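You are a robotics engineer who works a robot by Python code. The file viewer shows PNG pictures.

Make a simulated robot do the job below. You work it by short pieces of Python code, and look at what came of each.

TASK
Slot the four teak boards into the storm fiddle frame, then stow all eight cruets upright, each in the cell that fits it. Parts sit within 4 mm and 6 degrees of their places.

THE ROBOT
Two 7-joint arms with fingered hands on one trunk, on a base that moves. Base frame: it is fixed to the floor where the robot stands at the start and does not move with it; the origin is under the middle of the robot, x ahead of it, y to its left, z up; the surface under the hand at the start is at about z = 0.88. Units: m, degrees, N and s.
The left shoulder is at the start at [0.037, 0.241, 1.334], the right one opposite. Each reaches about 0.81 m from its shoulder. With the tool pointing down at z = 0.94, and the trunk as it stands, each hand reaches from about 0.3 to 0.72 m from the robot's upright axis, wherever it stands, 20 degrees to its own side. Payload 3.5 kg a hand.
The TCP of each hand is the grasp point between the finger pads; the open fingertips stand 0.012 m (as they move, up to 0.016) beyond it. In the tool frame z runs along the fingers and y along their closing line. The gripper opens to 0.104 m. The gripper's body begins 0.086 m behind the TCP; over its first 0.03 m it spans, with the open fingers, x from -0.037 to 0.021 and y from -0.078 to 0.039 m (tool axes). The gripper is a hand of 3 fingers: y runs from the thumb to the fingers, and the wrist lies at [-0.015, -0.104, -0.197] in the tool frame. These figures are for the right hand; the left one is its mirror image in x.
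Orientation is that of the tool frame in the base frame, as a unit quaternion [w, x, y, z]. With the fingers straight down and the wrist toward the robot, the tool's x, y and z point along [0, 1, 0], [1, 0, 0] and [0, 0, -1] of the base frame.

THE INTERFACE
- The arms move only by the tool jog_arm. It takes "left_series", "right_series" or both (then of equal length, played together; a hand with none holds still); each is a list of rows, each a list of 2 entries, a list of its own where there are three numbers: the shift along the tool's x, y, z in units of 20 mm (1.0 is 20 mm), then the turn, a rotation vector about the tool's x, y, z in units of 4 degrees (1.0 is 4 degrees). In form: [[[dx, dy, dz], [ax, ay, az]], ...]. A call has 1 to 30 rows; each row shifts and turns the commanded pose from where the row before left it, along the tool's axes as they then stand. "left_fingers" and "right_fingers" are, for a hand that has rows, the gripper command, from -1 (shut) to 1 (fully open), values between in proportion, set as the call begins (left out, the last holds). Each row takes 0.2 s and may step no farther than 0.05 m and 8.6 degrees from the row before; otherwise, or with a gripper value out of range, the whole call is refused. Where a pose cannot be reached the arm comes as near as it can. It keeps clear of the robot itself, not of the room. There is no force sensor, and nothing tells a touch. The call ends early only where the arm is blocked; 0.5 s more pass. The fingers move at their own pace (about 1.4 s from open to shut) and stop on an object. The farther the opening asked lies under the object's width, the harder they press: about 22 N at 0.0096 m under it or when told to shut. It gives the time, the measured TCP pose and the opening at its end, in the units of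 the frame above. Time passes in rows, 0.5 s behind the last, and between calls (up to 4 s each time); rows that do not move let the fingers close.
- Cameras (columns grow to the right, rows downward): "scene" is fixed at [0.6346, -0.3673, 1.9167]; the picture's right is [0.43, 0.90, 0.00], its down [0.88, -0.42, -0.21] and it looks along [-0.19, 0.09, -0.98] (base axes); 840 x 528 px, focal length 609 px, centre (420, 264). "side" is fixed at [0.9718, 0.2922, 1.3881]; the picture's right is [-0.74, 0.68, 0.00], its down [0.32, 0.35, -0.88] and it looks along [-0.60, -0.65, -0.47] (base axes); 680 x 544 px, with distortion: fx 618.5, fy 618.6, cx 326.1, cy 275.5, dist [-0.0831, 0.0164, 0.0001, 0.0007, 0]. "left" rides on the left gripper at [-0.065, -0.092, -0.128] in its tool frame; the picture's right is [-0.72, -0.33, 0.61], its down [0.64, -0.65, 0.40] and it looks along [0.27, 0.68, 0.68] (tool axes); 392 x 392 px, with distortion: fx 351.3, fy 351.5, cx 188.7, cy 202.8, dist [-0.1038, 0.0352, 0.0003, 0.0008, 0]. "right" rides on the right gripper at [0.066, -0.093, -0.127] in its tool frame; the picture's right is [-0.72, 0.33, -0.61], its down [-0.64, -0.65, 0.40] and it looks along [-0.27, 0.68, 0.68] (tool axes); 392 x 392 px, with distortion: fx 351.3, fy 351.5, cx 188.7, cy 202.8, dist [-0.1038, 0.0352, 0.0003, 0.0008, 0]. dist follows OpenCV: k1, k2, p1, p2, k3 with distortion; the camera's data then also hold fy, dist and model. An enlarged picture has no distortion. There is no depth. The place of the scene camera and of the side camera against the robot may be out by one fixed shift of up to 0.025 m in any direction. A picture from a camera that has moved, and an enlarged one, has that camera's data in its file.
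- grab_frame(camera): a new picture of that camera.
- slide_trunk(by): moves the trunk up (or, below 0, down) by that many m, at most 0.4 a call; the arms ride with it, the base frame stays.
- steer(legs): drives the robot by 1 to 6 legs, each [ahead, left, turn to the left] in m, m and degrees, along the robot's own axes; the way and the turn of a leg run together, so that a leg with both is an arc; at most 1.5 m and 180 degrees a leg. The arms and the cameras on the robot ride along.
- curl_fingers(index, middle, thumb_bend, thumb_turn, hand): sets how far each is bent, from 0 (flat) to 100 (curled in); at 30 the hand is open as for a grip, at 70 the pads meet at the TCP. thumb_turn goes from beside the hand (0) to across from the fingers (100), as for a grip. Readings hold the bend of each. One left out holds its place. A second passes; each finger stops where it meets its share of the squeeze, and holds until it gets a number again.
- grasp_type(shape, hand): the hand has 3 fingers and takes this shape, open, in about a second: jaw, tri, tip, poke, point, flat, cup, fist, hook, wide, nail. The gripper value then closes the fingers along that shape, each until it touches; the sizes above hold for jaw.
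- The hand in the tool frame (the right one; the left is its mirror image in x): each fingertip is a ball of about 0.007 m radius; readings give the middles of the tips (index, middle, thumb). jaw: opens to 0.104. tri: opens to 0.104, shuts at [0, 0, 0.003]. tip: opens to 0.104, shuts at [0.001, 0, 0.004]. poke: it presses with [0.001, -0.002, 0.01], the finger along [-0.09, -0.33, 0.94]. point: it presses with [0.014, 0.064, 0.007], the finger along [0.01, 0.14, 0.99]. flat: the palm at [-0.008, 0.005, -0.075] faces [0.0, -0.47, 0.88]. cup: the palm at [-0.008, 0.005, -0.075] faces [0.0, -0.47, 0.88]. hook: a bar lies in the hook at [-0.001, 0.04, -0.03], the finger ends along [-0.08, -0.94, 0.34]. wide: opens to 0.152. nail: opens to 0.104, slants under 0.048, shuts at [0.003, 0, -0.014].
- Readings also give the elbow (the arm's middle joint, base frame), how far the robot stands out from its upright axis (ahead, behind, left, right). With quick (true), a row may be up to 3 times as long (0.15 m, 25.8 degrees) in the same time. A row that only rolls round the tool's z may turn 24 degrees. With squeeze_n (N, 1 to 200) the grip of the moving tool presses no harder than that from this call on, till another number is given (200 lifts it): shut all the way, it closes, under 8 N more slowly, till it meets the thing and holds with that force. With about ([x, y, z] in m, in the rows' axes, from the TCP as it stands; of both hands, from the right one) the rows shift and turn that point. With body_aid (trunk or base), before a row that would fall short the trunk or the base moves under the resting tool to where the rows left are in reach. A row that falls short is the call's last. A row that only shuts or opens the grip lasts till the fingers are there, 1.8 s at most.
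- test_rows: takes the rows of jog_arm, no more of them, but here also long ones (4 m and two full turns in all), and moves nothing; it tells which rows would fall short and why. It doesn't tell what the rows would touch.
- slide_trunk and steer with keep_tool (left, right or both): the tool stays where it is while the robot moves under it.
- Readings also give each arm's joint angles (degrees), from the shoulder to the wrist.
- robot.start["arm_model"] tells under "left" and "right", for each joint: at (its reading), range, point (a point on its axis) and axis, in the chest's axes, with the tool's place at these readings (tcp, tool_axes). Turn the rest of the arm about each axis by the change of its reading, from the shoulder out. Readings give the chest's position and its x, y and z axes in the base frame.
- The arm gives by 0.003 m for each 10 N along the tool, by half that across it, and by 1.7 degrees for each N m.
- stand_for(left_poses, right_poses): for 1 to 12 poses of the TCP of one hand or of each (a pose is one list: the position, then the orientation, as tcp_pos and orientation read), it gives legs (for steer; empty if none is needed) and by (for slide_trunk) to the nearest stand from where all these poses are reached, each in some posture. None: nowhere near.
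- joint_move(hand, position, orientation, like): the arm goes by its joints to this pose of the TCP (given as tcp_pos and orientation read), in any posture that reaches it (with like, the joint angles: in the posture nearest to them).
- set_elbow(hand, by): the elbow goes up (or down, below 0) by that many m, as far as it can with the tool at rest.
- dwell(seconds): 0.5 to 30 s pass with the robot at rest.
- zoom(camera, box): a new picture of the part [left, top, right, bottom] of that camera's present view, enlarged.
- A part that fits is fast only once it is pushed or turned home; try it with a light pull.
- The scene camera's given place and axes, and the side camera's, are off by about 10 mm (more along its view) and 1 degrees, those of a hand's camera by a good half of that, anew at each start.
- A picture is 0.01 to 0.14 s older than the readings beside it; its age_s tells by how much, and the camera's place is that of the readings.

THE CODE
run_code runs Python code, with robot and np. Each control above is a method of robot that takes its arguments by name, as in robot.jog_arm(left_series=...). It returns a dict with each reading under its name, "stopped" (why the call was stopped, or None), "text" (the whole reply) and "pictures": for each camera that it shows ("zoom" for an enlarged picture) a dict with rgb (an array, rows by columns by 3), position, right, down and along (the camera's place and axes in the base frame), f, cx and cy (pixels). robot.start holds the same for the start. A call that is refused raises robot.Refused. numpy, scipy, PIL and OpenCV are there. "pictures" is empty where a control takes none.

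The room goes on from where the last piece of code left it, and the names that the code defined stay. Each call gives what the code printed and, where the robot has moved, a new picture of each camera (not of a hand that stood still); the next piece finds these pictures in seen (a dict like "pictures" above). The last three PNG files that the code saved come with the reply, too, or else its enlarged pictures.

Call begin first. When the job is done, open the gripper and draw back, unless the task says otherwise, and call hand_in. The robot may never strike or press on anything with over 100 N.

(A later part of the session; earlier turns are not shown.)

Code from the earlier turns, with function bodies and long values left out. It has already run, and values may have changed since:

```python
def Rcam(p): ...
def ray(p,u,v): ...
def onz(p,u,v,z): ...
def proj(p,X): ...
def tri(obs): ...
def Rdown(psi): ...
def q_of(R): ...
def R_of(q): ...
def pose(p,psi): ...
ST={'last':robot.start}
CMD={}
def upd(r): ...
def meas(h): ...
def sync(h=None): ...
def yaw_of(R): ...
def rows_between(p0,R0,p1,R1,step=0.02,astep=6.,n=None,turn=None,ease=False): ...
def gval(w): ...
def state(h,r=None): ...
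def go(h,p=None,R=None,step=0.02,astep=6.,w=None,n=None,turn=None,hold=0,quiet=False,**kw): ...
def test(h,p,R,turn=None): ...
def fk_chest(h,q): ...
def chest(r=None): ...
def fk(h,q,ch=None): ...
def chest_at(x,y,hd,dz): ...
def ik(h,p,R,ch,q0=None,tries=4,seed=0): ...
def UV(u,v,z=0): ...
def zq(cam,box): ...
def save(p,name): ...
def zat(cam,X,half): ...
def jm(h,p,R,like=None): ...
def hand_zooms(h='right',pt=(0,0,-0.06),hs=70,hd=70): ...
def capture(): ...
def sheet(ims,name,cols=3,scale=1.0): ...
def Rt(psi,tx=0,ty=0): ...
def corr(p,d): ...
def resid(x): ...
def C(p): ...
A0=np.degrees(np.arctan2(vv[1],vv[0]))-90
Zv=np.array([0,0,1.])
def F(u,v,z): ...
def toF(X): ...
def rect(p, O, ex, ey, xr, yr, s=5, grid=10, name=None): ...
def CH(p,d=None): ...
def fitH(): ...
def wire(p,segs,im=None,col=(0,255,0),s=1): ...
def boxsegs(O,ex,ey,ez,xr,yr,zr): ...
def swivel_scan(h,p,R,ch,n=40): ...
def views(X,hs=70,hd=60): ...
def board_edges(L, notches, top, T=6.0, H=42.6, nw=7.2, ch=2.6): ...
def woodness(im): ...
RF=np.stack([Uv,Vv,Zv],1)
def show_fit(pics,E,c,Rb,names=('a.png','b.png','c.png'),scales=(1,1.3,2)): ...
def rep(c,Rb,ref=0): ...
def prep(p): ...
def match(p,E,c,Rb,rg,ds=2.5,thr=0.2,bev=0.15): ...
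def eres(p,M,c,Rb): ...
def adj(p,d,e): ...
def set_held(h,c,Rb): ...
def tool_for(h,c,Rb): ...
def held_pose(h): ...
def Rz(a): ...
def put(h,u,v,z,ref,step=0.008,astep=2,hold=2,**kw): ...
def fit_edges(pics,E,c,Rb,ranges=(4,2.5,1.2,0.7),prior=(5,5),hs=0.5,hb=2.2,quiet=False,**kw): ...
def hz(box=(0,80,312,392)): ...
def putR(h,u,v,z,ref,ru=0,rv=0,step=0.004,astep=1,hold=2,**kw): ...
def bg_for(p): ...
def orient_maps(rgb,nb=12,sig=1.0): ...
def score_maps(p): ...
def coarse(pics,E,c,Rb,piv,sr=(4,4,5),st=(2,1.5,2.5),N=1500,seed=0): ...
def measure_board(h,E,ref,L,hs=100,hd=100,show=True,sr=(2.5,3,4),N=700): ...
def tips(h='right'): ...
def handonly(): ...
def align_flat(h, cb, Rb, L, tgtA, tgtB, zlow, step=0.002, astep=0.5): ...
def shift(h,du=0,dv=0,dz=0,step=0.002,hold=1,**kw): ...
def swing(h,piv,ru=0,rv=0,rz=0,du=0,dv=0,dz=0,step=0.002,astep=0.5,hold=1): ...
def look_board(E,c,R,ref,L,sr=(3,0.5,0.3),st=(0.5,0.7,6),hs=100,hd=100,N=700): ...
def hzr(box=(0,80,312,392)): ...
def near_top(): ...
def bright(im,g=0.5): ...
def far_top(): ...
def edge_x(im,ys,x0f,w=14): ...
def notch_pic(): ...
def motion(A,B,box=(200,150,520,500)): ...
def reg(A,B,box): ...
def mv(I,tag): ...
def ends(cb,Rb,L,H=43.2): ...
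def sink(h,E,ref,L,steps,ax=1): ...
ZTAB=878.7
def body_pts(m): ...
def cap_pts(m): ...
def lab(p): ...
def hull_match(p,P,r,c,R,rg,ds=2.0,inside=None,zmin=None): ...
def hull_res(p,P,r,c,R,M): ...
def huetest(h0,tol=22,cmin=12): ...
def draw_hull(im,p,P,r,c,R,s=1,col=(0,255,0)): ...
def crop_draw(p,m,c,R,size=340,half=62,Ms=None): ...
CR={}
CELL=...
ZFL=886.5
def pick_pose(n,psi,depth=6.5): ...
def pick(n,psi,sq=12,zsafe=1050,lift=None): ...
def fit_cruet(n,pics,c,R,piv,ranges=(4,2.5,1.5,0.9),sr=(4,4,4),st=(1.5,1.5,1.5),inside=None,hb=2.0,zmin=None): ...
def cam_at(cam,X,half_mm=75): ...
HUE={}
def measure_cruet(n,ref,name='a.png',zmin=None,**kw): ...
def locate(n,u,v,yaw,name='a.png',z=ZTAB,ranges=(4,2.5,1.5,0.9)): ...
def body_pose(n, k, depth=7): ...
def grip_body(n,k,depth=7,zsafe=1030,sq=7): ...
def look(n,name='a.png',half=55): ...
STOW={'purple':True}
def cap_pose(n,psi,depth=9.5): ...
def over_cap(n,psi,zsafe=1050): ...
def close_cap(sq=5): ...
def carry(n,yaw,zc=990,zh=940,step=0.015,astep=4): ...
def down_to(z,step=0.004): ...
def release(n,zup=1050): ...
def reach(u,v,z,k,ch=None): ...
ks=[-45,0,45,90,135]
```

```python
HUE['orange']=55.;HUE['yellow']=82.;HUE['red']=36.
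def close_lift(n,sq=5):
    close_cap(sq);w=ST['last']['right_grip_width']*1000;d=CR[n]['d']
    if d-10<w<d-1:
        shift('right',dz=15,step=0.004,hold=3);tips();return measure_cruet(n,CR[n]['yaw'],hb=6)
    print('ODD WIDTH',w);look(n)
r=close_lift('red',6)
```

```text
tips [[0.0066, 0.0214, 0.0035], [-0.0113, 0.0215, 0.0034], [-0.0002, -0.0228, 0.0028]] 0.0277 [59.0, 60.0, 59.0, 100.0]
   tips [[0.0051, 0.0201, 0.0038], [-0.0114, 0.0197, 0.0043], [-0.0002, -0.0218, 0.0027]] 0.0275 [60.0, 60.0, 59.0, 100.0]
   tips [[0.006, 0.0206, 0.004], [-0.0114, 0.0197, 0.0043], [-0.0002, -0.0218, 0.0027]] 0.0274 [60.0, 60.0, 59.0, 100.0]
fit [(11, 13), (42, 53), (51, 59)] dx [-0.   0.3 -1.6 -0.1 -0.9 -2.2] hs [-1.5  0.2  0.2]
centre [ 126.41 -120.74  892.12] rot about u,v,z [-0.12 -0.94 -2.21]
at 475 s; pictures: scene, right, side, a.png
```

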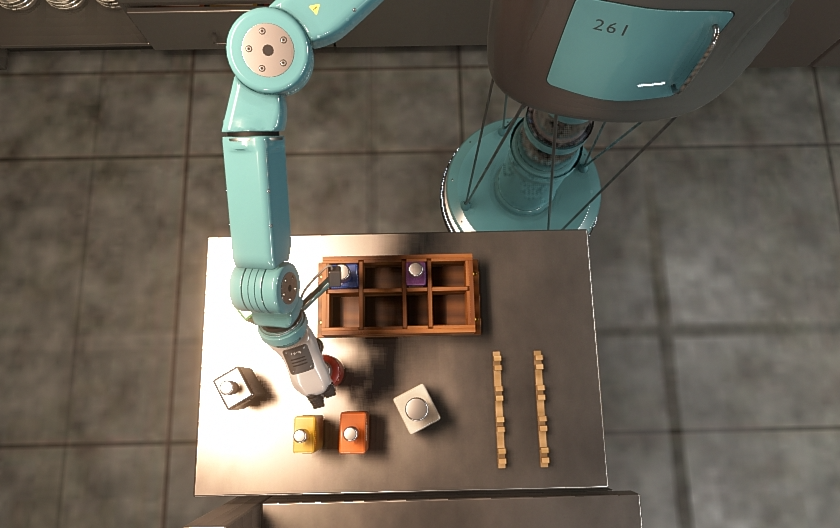

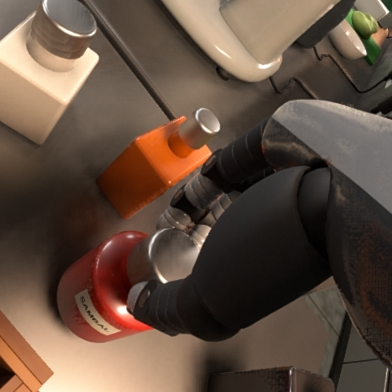

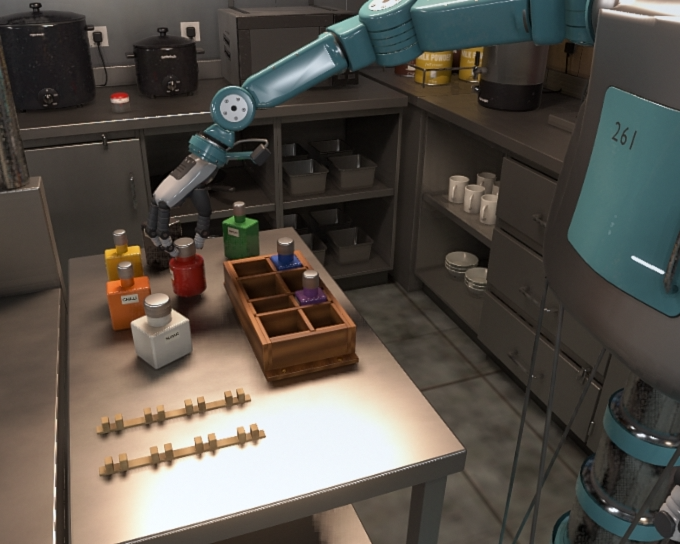

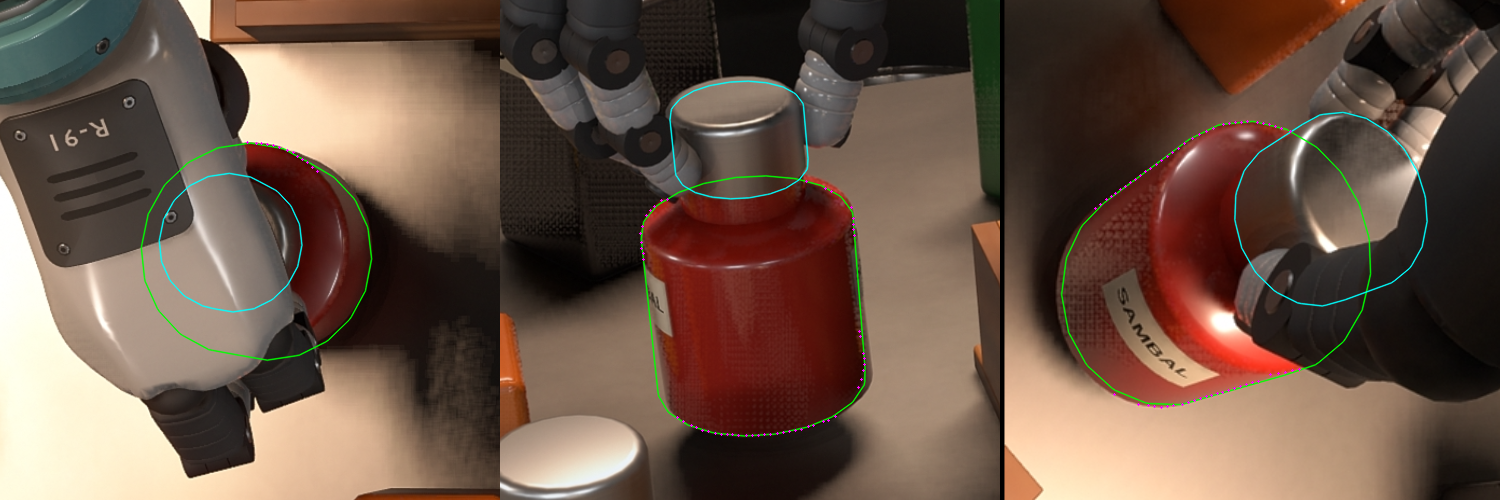

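```python
def measure_cruet(n,ref,name='a.png',zmin=None,col=True,hb=6,**kw):
    m=CR[n];c,R=held_pose('right');X=c+R@np.array([0,0,m['H']/2000])
    pics=[cam_at('scene',X),cam_at('side',X),hz((40,170,262,392))]
    ins=None if (n in('white','soy') or not col) else huetest(HUE[n],tol=18 if n in('orange','yellow','red') else 35,cmin=25 if n in('orange','yellow','red') else 10)
    cc,RR,Ms,sh=fit_cruet(n,pics,c,R,CMD['right'][0],inside=ins,zmin=zmin,hb=hb,**kw);e=rep(cc,RR,ref)
    sheet([crop_draw(p,m,cc+(sh if p.get('hand') else 0),RR,size=560,half=(66 if not p.get('hand') else 55)+max(0,m['H']-85)*0.35,Ms=M) for p,M in zip(pics,Ms)],name,3)
    set_held('right',cc,RR);return cc,RR,e
set_held('right',F(CR['red']['u'],CR['red']['v'],ZTAB+14.5),RF)
carry('red',10,zc=985,zh=940)
cc,RR,e=measure_cruet('red',10,col=False,sr=(2,2,0.1))
```

```text
tips [[0.0051, 0.0203, 0.0046], [-0.0102, 0.0205, 0.0031], [0.0008, -0.0215, 0.0033]] 0.0271 [60.0, 61.0, 59.0, 100.0]
right t 482.3 pos [ 0.5297 -0.2761  1.02  ] yaw 2.11 tilt [0. 0.] err mm [-0.1  1.1  2. ] w 0.0269 J [97.0, 54.7, -119.6, 112.4, 53.5, -34.6, 46.1] stopped None
   tips [[0.0051, 0.0203, 0.0046], [-0.0102, 0.0205, 0.0031], [0.0, -0.0224, 0.0032]] 0.0269 [60.0, 61.0, 59.0, 100.0]
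fit [(44, 52), (92, 105), (79, 88)] dx [ 0.2  1.  -2.2 -0.6  0.3  0. ] hs [-0.9 -0.6  0.4]
centre [ 24.96  85.27 937.87] rot about u,v,z [-0.57  0.33  0.02]
at 482 s; pictures: scene, right, side, a.png
```

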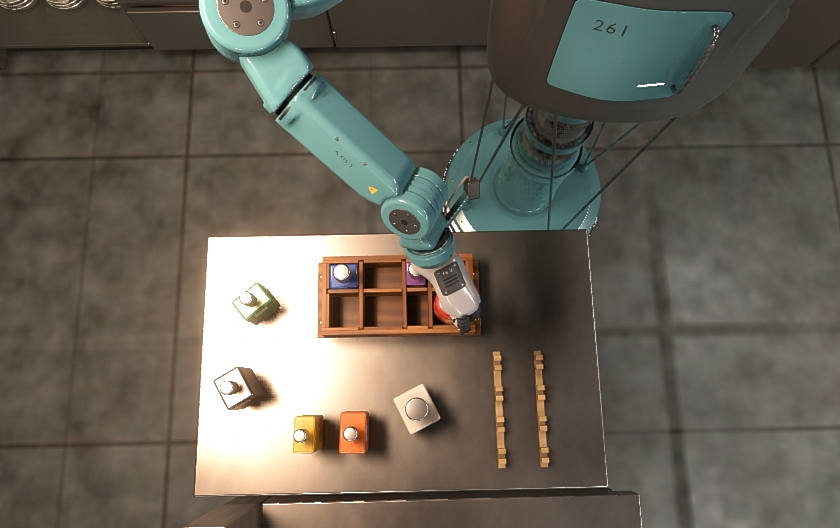

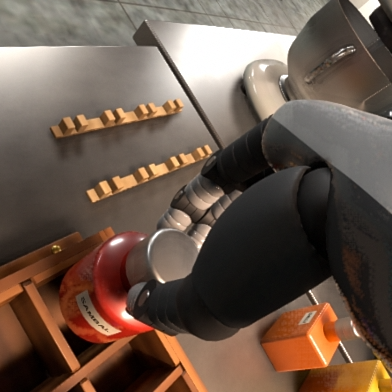

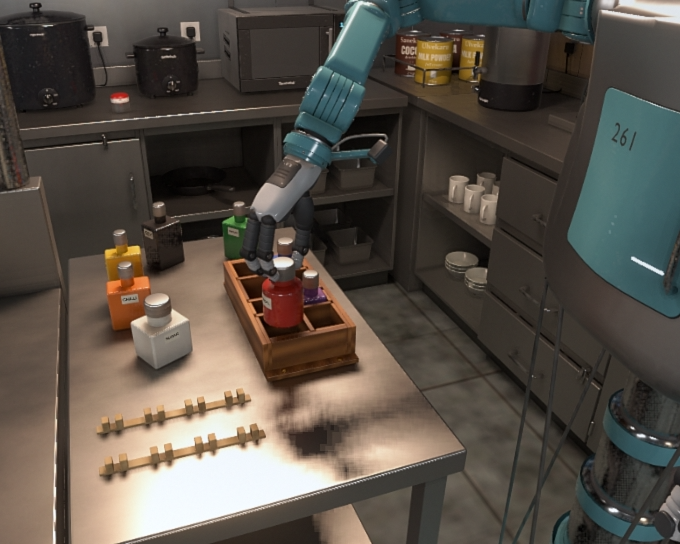

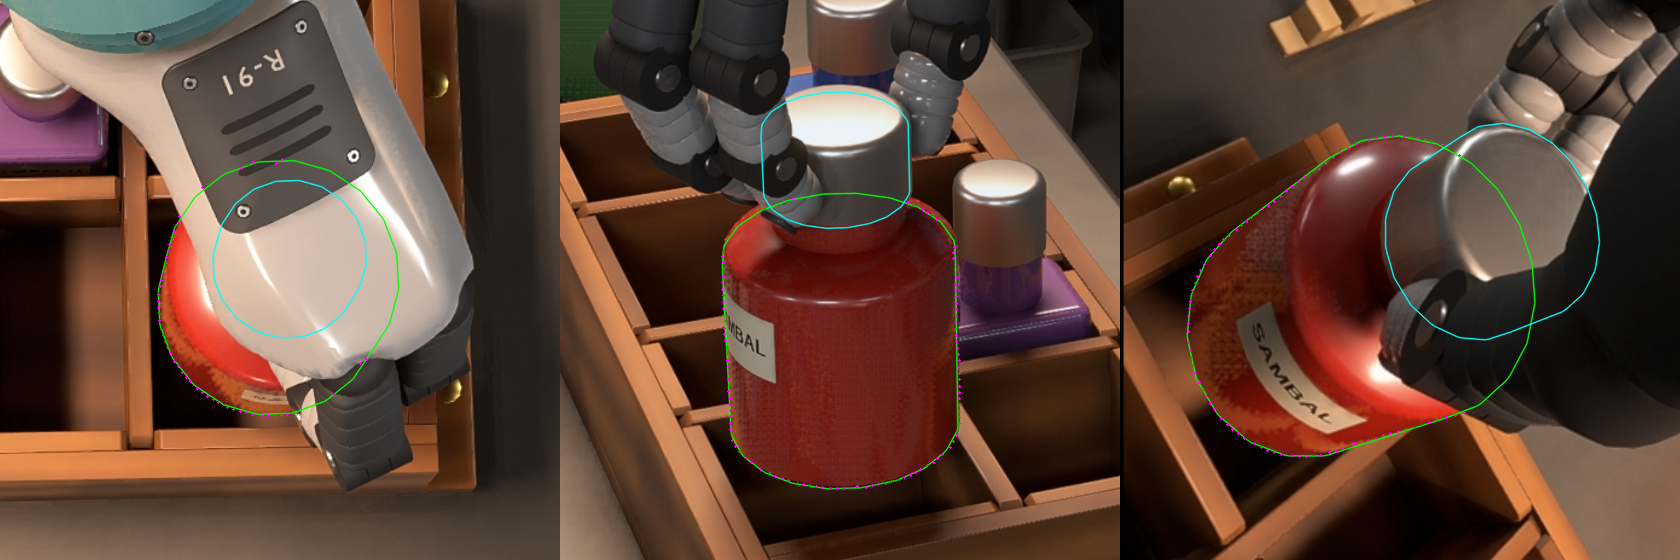

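```python
set_held('right',cc+Zv*0.0015,RR)
down_to(923,step=0.0025)
look('red')
```

```text
tips [[0.0051, 0.0203, 0.0046], [-0.0102, 0.0205, 0.0031], [-0.0004, -0.0226, 0.0027]] 0.0262 [60.0, 61.0, 60.0, 100.0]
right t 484.3 pos [ 0.5294 -0.2765  1.0044] yaw 2.11 tilt [0. 0.] err mm [-0.4  0.7  2.8] w 0.0262 J [94.3, 54.1, -119.2, 111.0, 50.8, -33.4, 47.3] stopped None
at 484 s; pictures: scene, right, side, a.png
```

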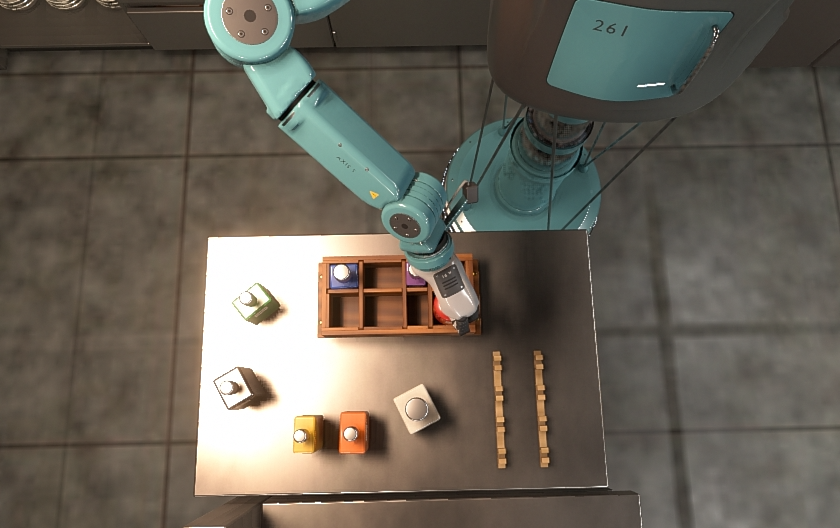

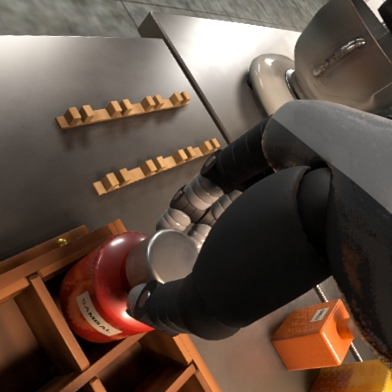

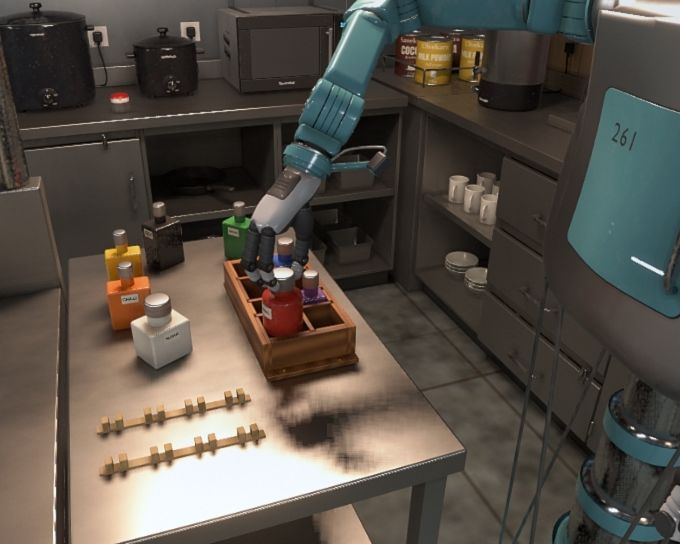

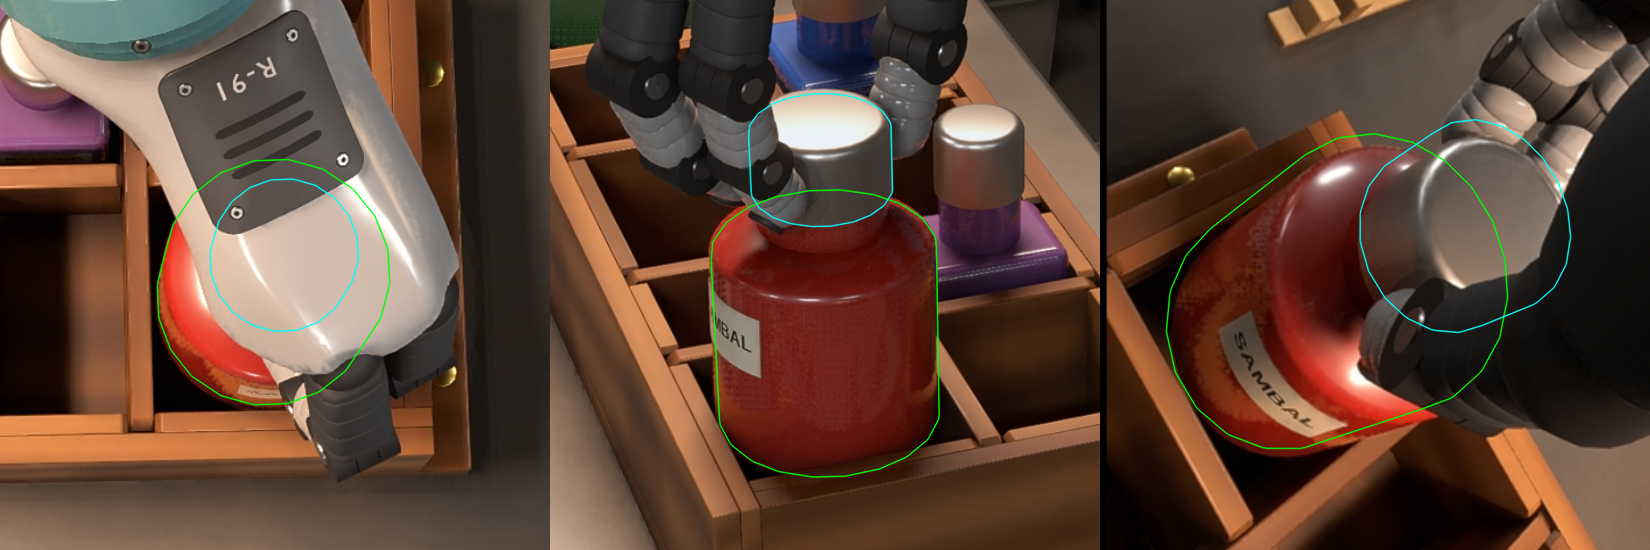

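```python
down_to(ZFL+0.2)
look('red')
```

```text
tips [[0.0051, 0.0203, 0.0046], [-0.0102, 0.0205, 0.0031], [0.001, -0.0225, 0.0021]] 0.027 [60.0, 61.0, 59.0, 100.0]
right t 486.9 pos [ 0.5293 -0.2761  0.9682] yaw 2.11 tilt [0. 0.] err mm [-0.5  1.1  2.9] w 0.027 J [87.8, 52.3, -117.8, 107.1, 44.7, -31.0, 50.1] stopped None
at 487 s; pictures: scene, right, side, a.png
```

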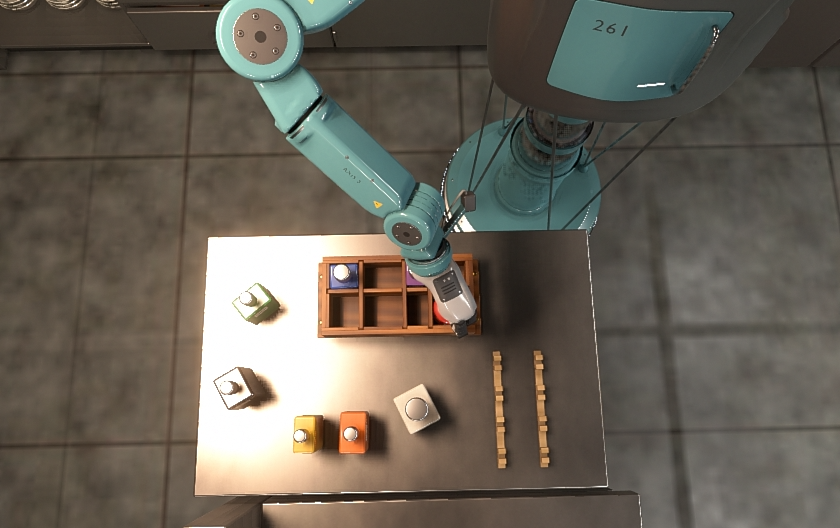

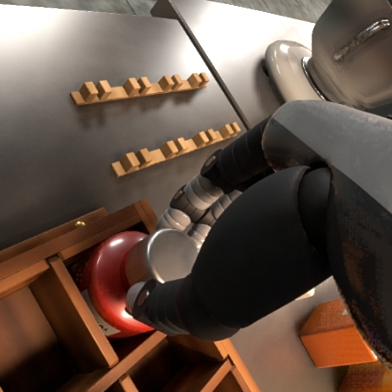

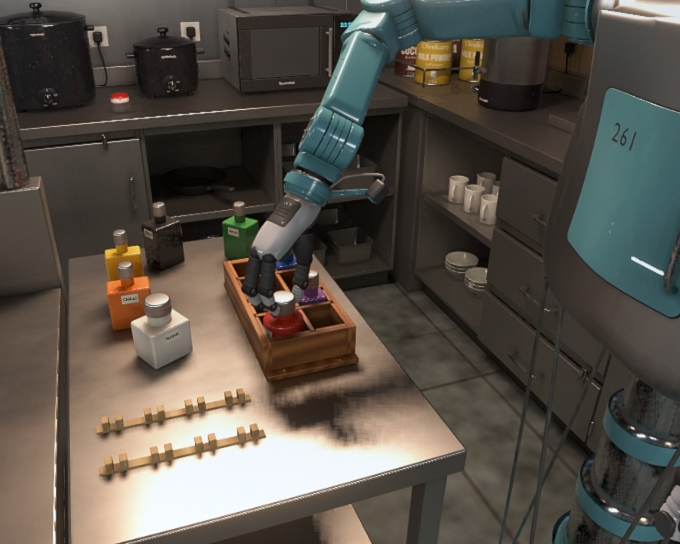

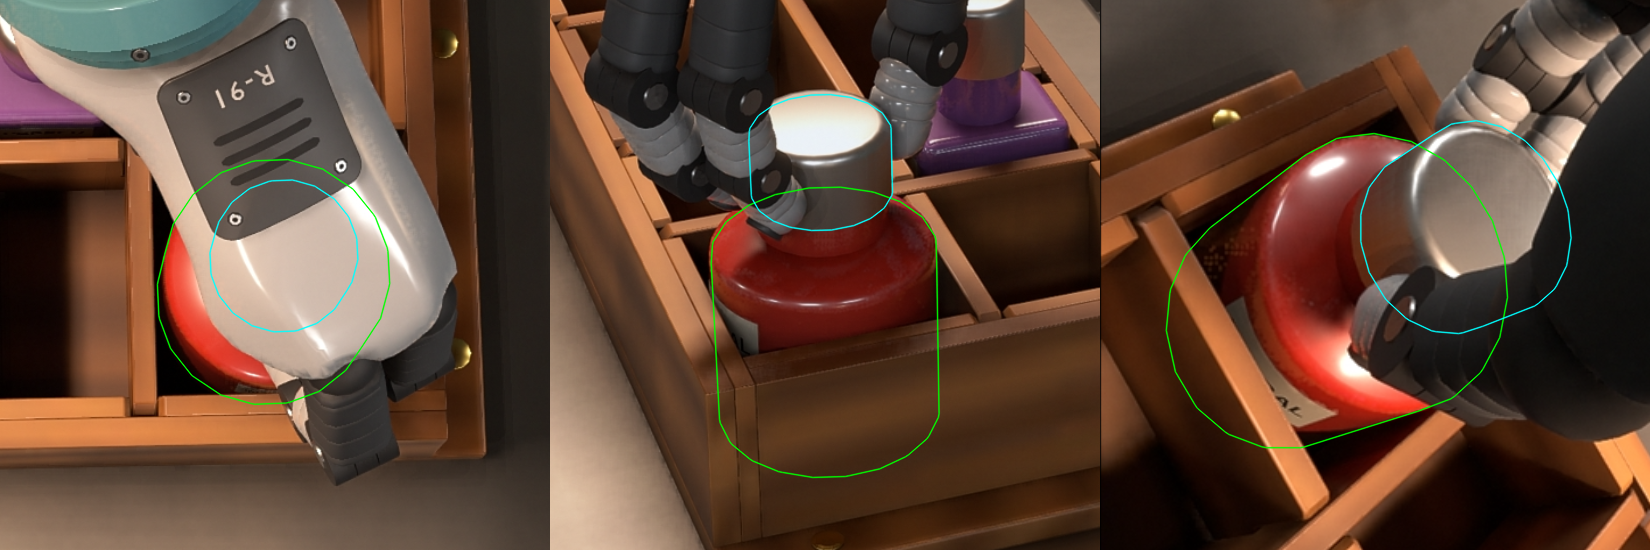

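```python
release('red',1035)
over_cap('white',-20,zsafe=1035)
look('white')
```

```text
tips [[0.0065, 0.0311, 0.0048], [-0.0107, 0.0326, 0.004], [-0.0003, -0.0334, 0.0026]] 0.0484 [51.0, 51.0, 51.0, 100.0]
right t 492.2 pos [ 0.5295 -0.2752  1.0374] yaw 2.11 tilt [0. 0.] err mm [-0.3  2.   2.4] w 0.0484 J [99.9, 55.5, -119.3, 114.0, 57.1, -36.3, 44.1] stopped None
err above [-0.7  1.4  2.6] 0.0511
   tips [[0.006, 0.0283, 0.0035], [-0.0102, 0.0278, 0.004], [0.0002, -0.0293, 0.0032]] 0.0413 [54.0, 54.0, 55.0, 100.0]
at 498 s; pictures: scene, right, side, a.png
```

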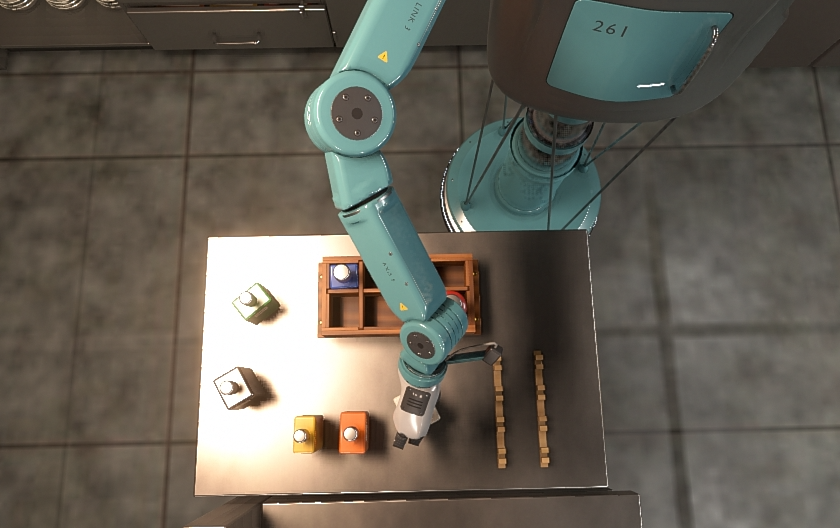

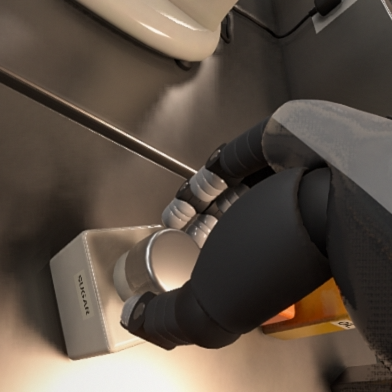

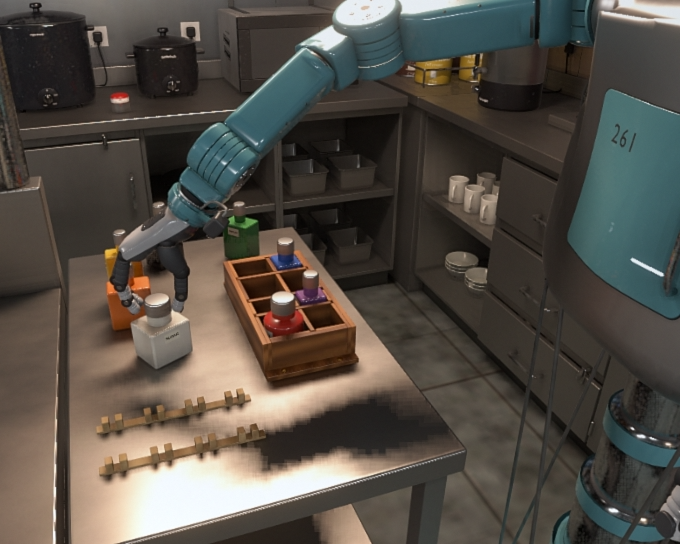

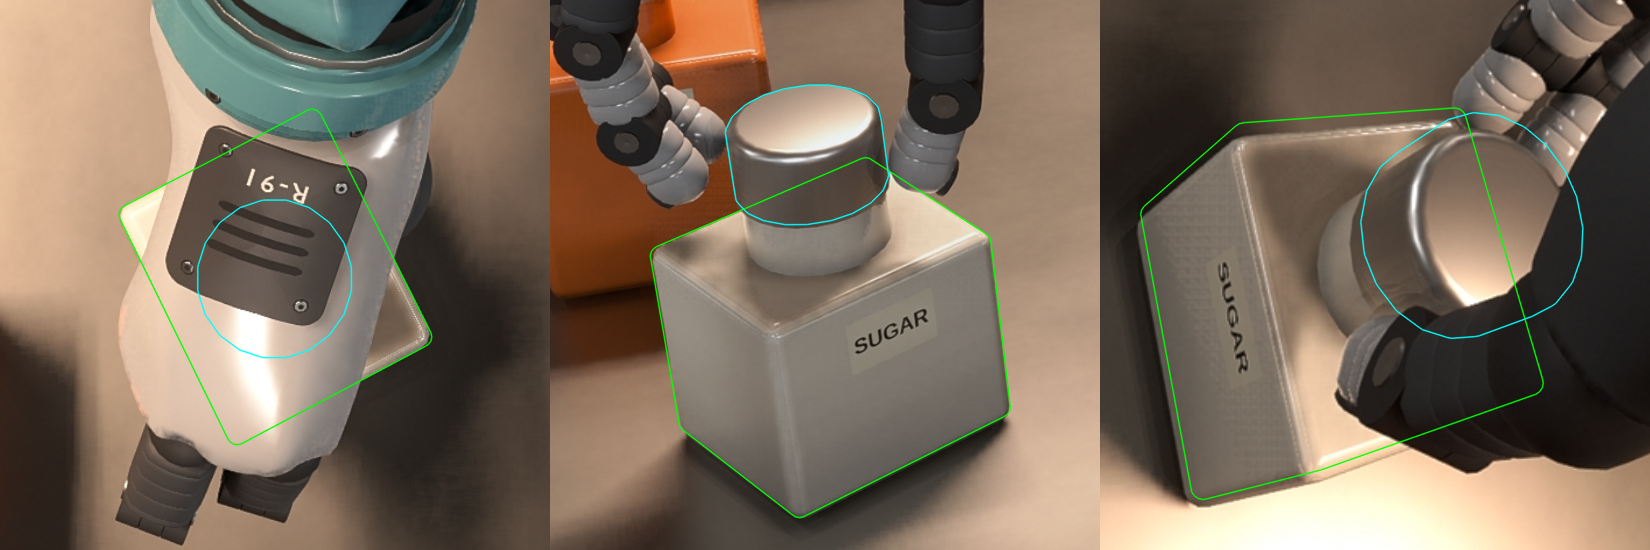

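```python
r=close_lift('white',6)
```

```text
tips [[0.0061, 0.0209, 0.0041], [-0.0114, 0.0211, 0.0045], [0.0003, -0.0247, 0.0022]] 0.0284 [60.0, 59.0, 59.0, 100.0]
   tips [[0.0066, 0.0207, 0.0043], [-0.0114, 0.0211, 0.0045], [-0.0004, -0.0236, 0.0026]] 0.0293 [60.0, 60.0, 58.0, 100.0]
   tips [[0.0066, 0.0207, 0.0043], [-0.0114, 0.0211, 0.0045], [-0.0004, -0.0236, 0.0026]] 0.0292 [60.0, 59.0, 58.0, 100.0]
fit [(44, 50), (113, 146), (98, 112)] dx [ 0.6 -1.  -1.6  1.3  0.8 -1.2] hs [-0.2  2.  -2. ]
centre [186.13  28.59 892.14] rot about u,v,z [ 1.33  0.79 -1.2 ]
at 503 s; pictures: scene, right, side, a.png
```

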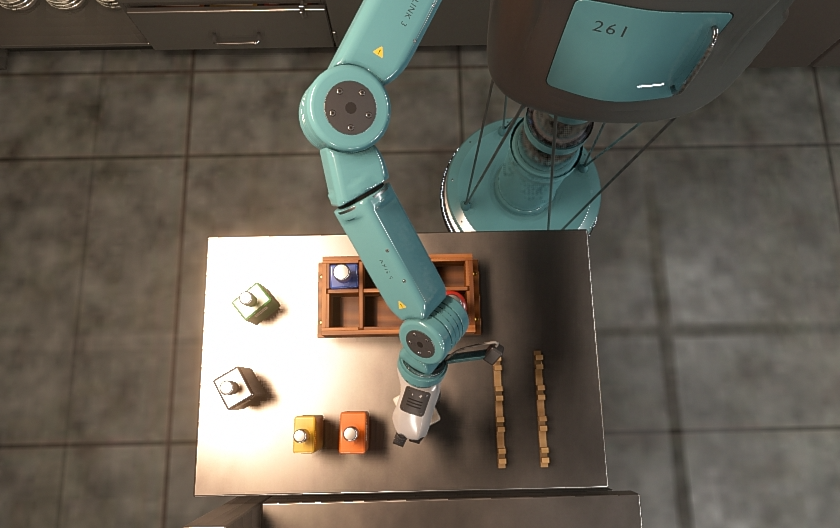

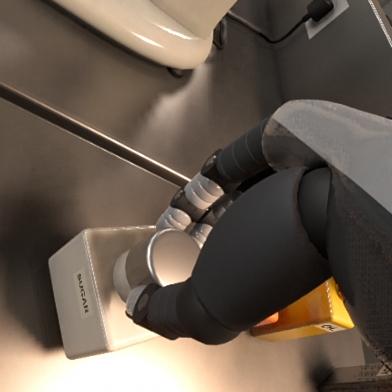

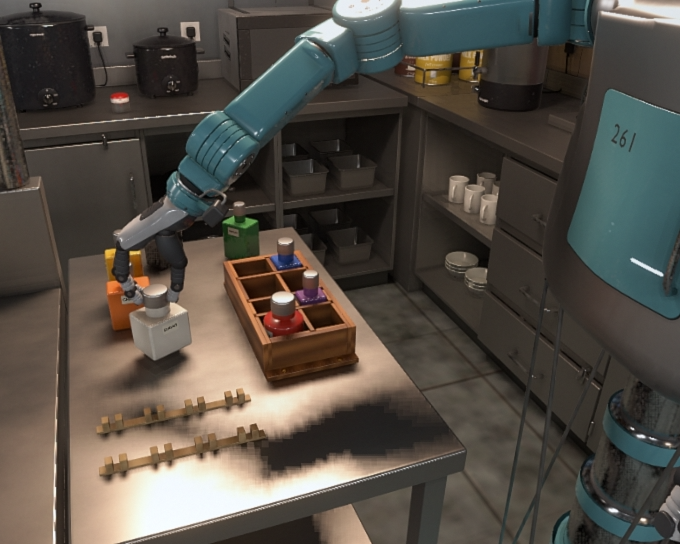

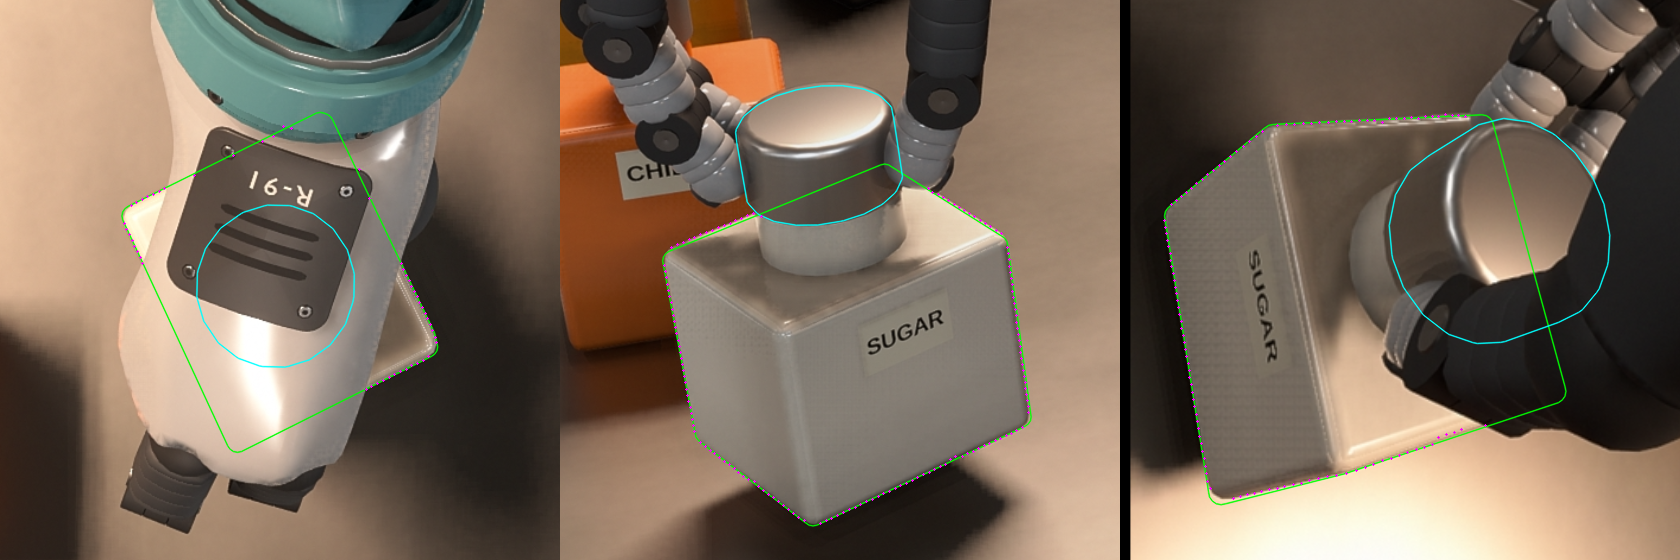

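```python
carry('white',90,zc=982,zh=938)
cc,RR,e=measure_cruet('white',90)
```

```text
tips [[0.0056, 0.0203, 0.0037], [-0.0103, 0.0214, 0.0048], [-0.0004, -0.0236, 0.0026]] 0.0271 [60.0, 59.0, 58.0, 100.0]
right t 510.5 pos [ 0.4851 -0.3764  1.0236] yaw 21.87 tilt [-0.64 -1.36] err mm [0.3 1.9 2.5] w 0.0271 J [87.5, 67.5, -105.1, 95.5, 108.4, -36.3, -37.4] stopped None
   tips [[0.0056, 0.0203, 0.0037], [-0.0111, 0.0208, 0.0035], [-0.0004, -0.0236, 0.0026]] 0.0271 [60.0, 60.0, 58.0, 100.0]
fit [(67, 71), (128, 136), (112, 120)] dx [-1.6  0.1 -0.   0.8 -0.3 -0.1] hs [-0.9 -2.  -1.2]
centre [ 24.   -24.02 937.95] rot about u,v,z [ 0.8  -0.25 -0.08]
at 511 s; pictures: scene, right, side, a.png
```

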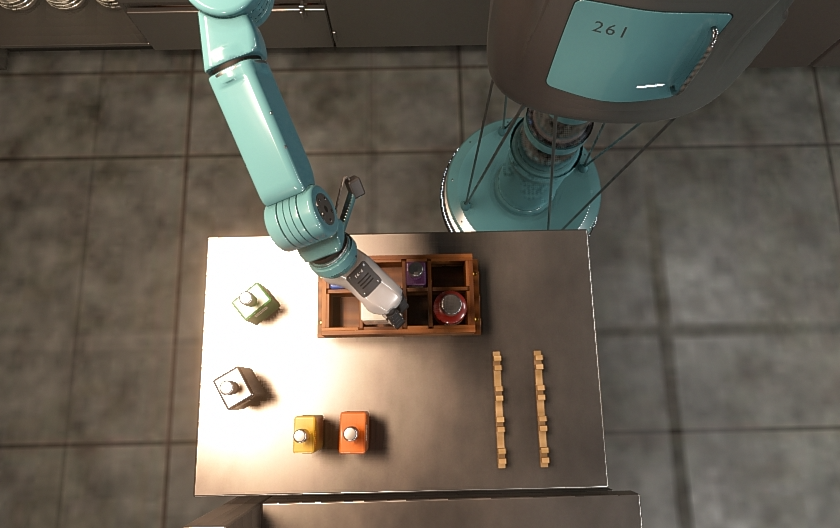

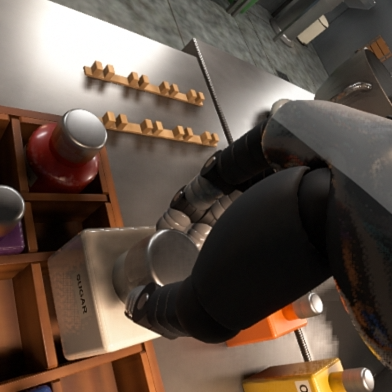

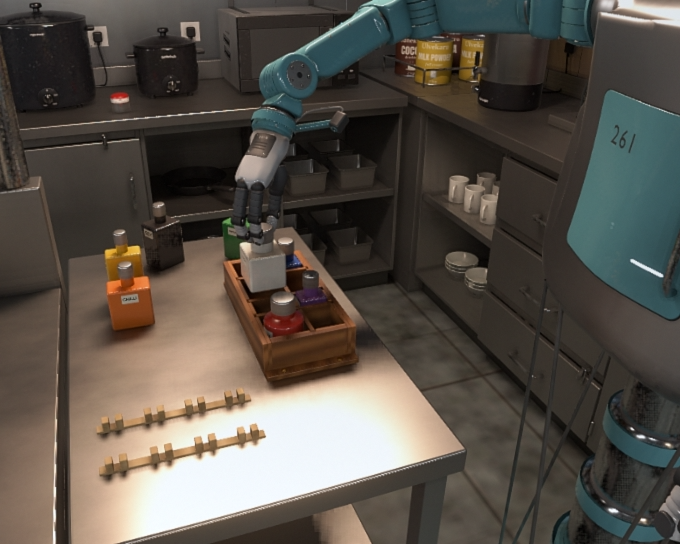

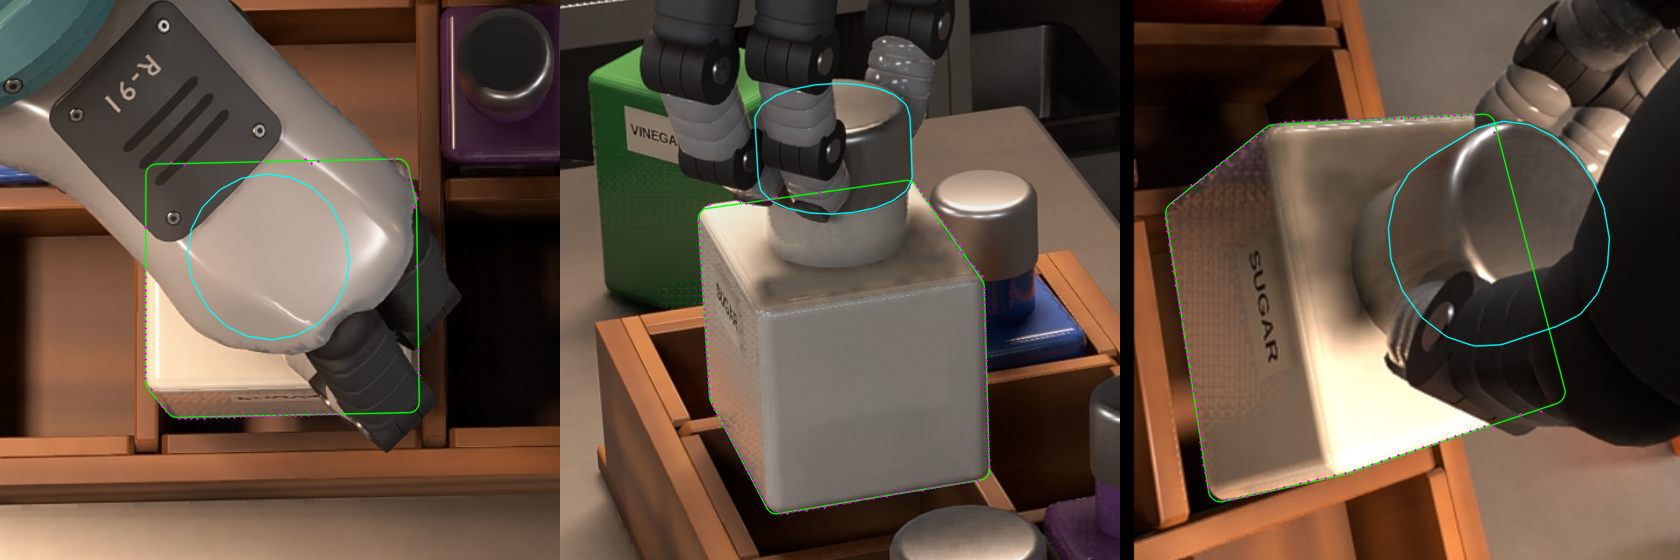

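```python
putR('right',25.2,-25.3,933.5,90,hold=3);tips()
cc,RR,e=measure_cruet('white',90)
```

```text
right t 511.6 pos [ 0.4858 -0.3779  1.0193] yaw 22.34 tilt [-1.24 -1.24] err mm [-0.4  1.1  2.6] w 0.0256 J [87.2, 66.6, -105.4, 94.9, 107.5, -36.1, -37.1] stopped None
   tips [[0.0056, 0.0203, 0.0037], [-0.0122, 0.0206, 0.0029], [0.0006, -0.0243, 0.0045]] 0.0256 [60.0, 60.0, 59.0, 100.0]
fit [(60, 75), (122, 133), (109, 116)] dx [ 0.5  0.5 -0.4  0.5 -1.4 -1.3] hs [-0.1 -1.7 -0.5]
centre [ 27.68 -24.09 933.12] rot about u,v,z [ 0.53 -1.42 -1.27]
at 512 s; pictures: scene, right, side, a.png
```

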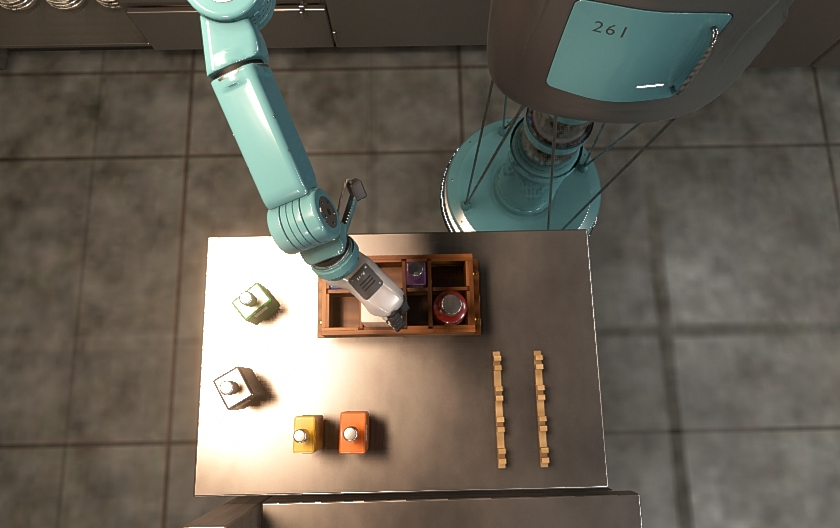

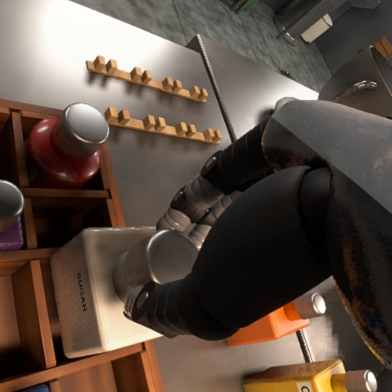

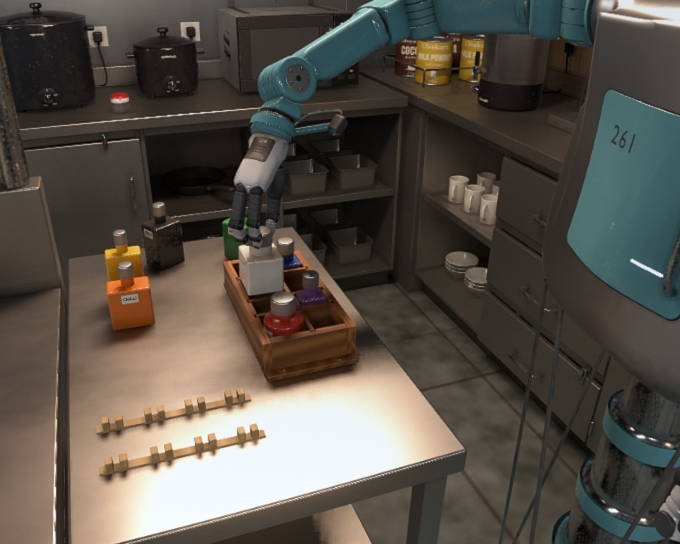

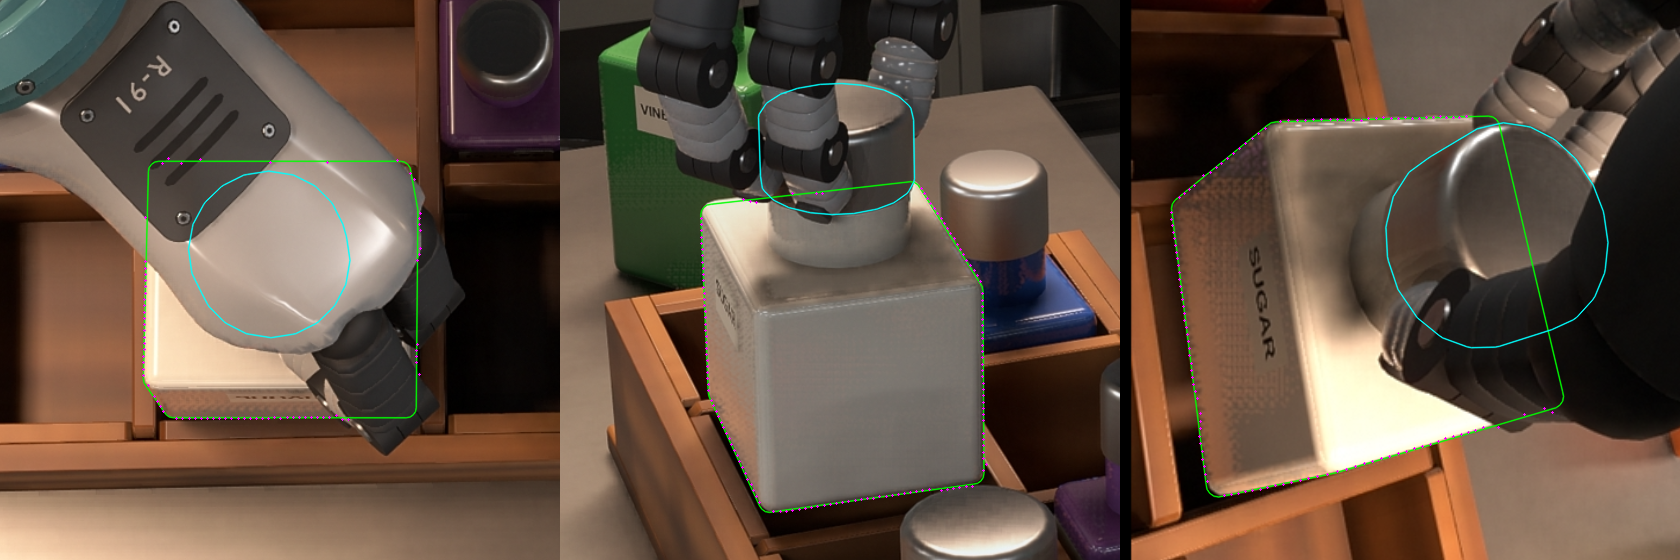

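```python
putR('right',25.2,-25.3,933,90,ru=0.3,rv=-0.4,hold=3);tips()
cc,RR,e=measure_cruet('white',90)
```

```text
right t 512.7 pos [ 0.4861 -0.3792  1.0201] yaw 23.41 tilt [-1.18  0.09] err mm [1.2 0.3 3.5] w 0.0261 J [87.3, 65.9, -105.0, 93.7, 108.7, -38.3, -38.7] stopped None
   tips [[0.0056, 0.0203, 0.0037], [-0.0127, 0.021, 0.0044], [0.0, -0.0239, 0.0038]] 0.0261 [60.0, 60.0, 59.0, 100.0]
fit [(59, 65), (128, 139), (109, 116)] dx [ 0.5 -0.4  0.4 -0.2  0.6  1.2] hs [-2.2 -1.  -2.6]
centre [ 24.9  -25.94 933.36] rot about u,v,z [0.11 0.17 1.24]
at 513 s; pictures: scene, side, a.png
```

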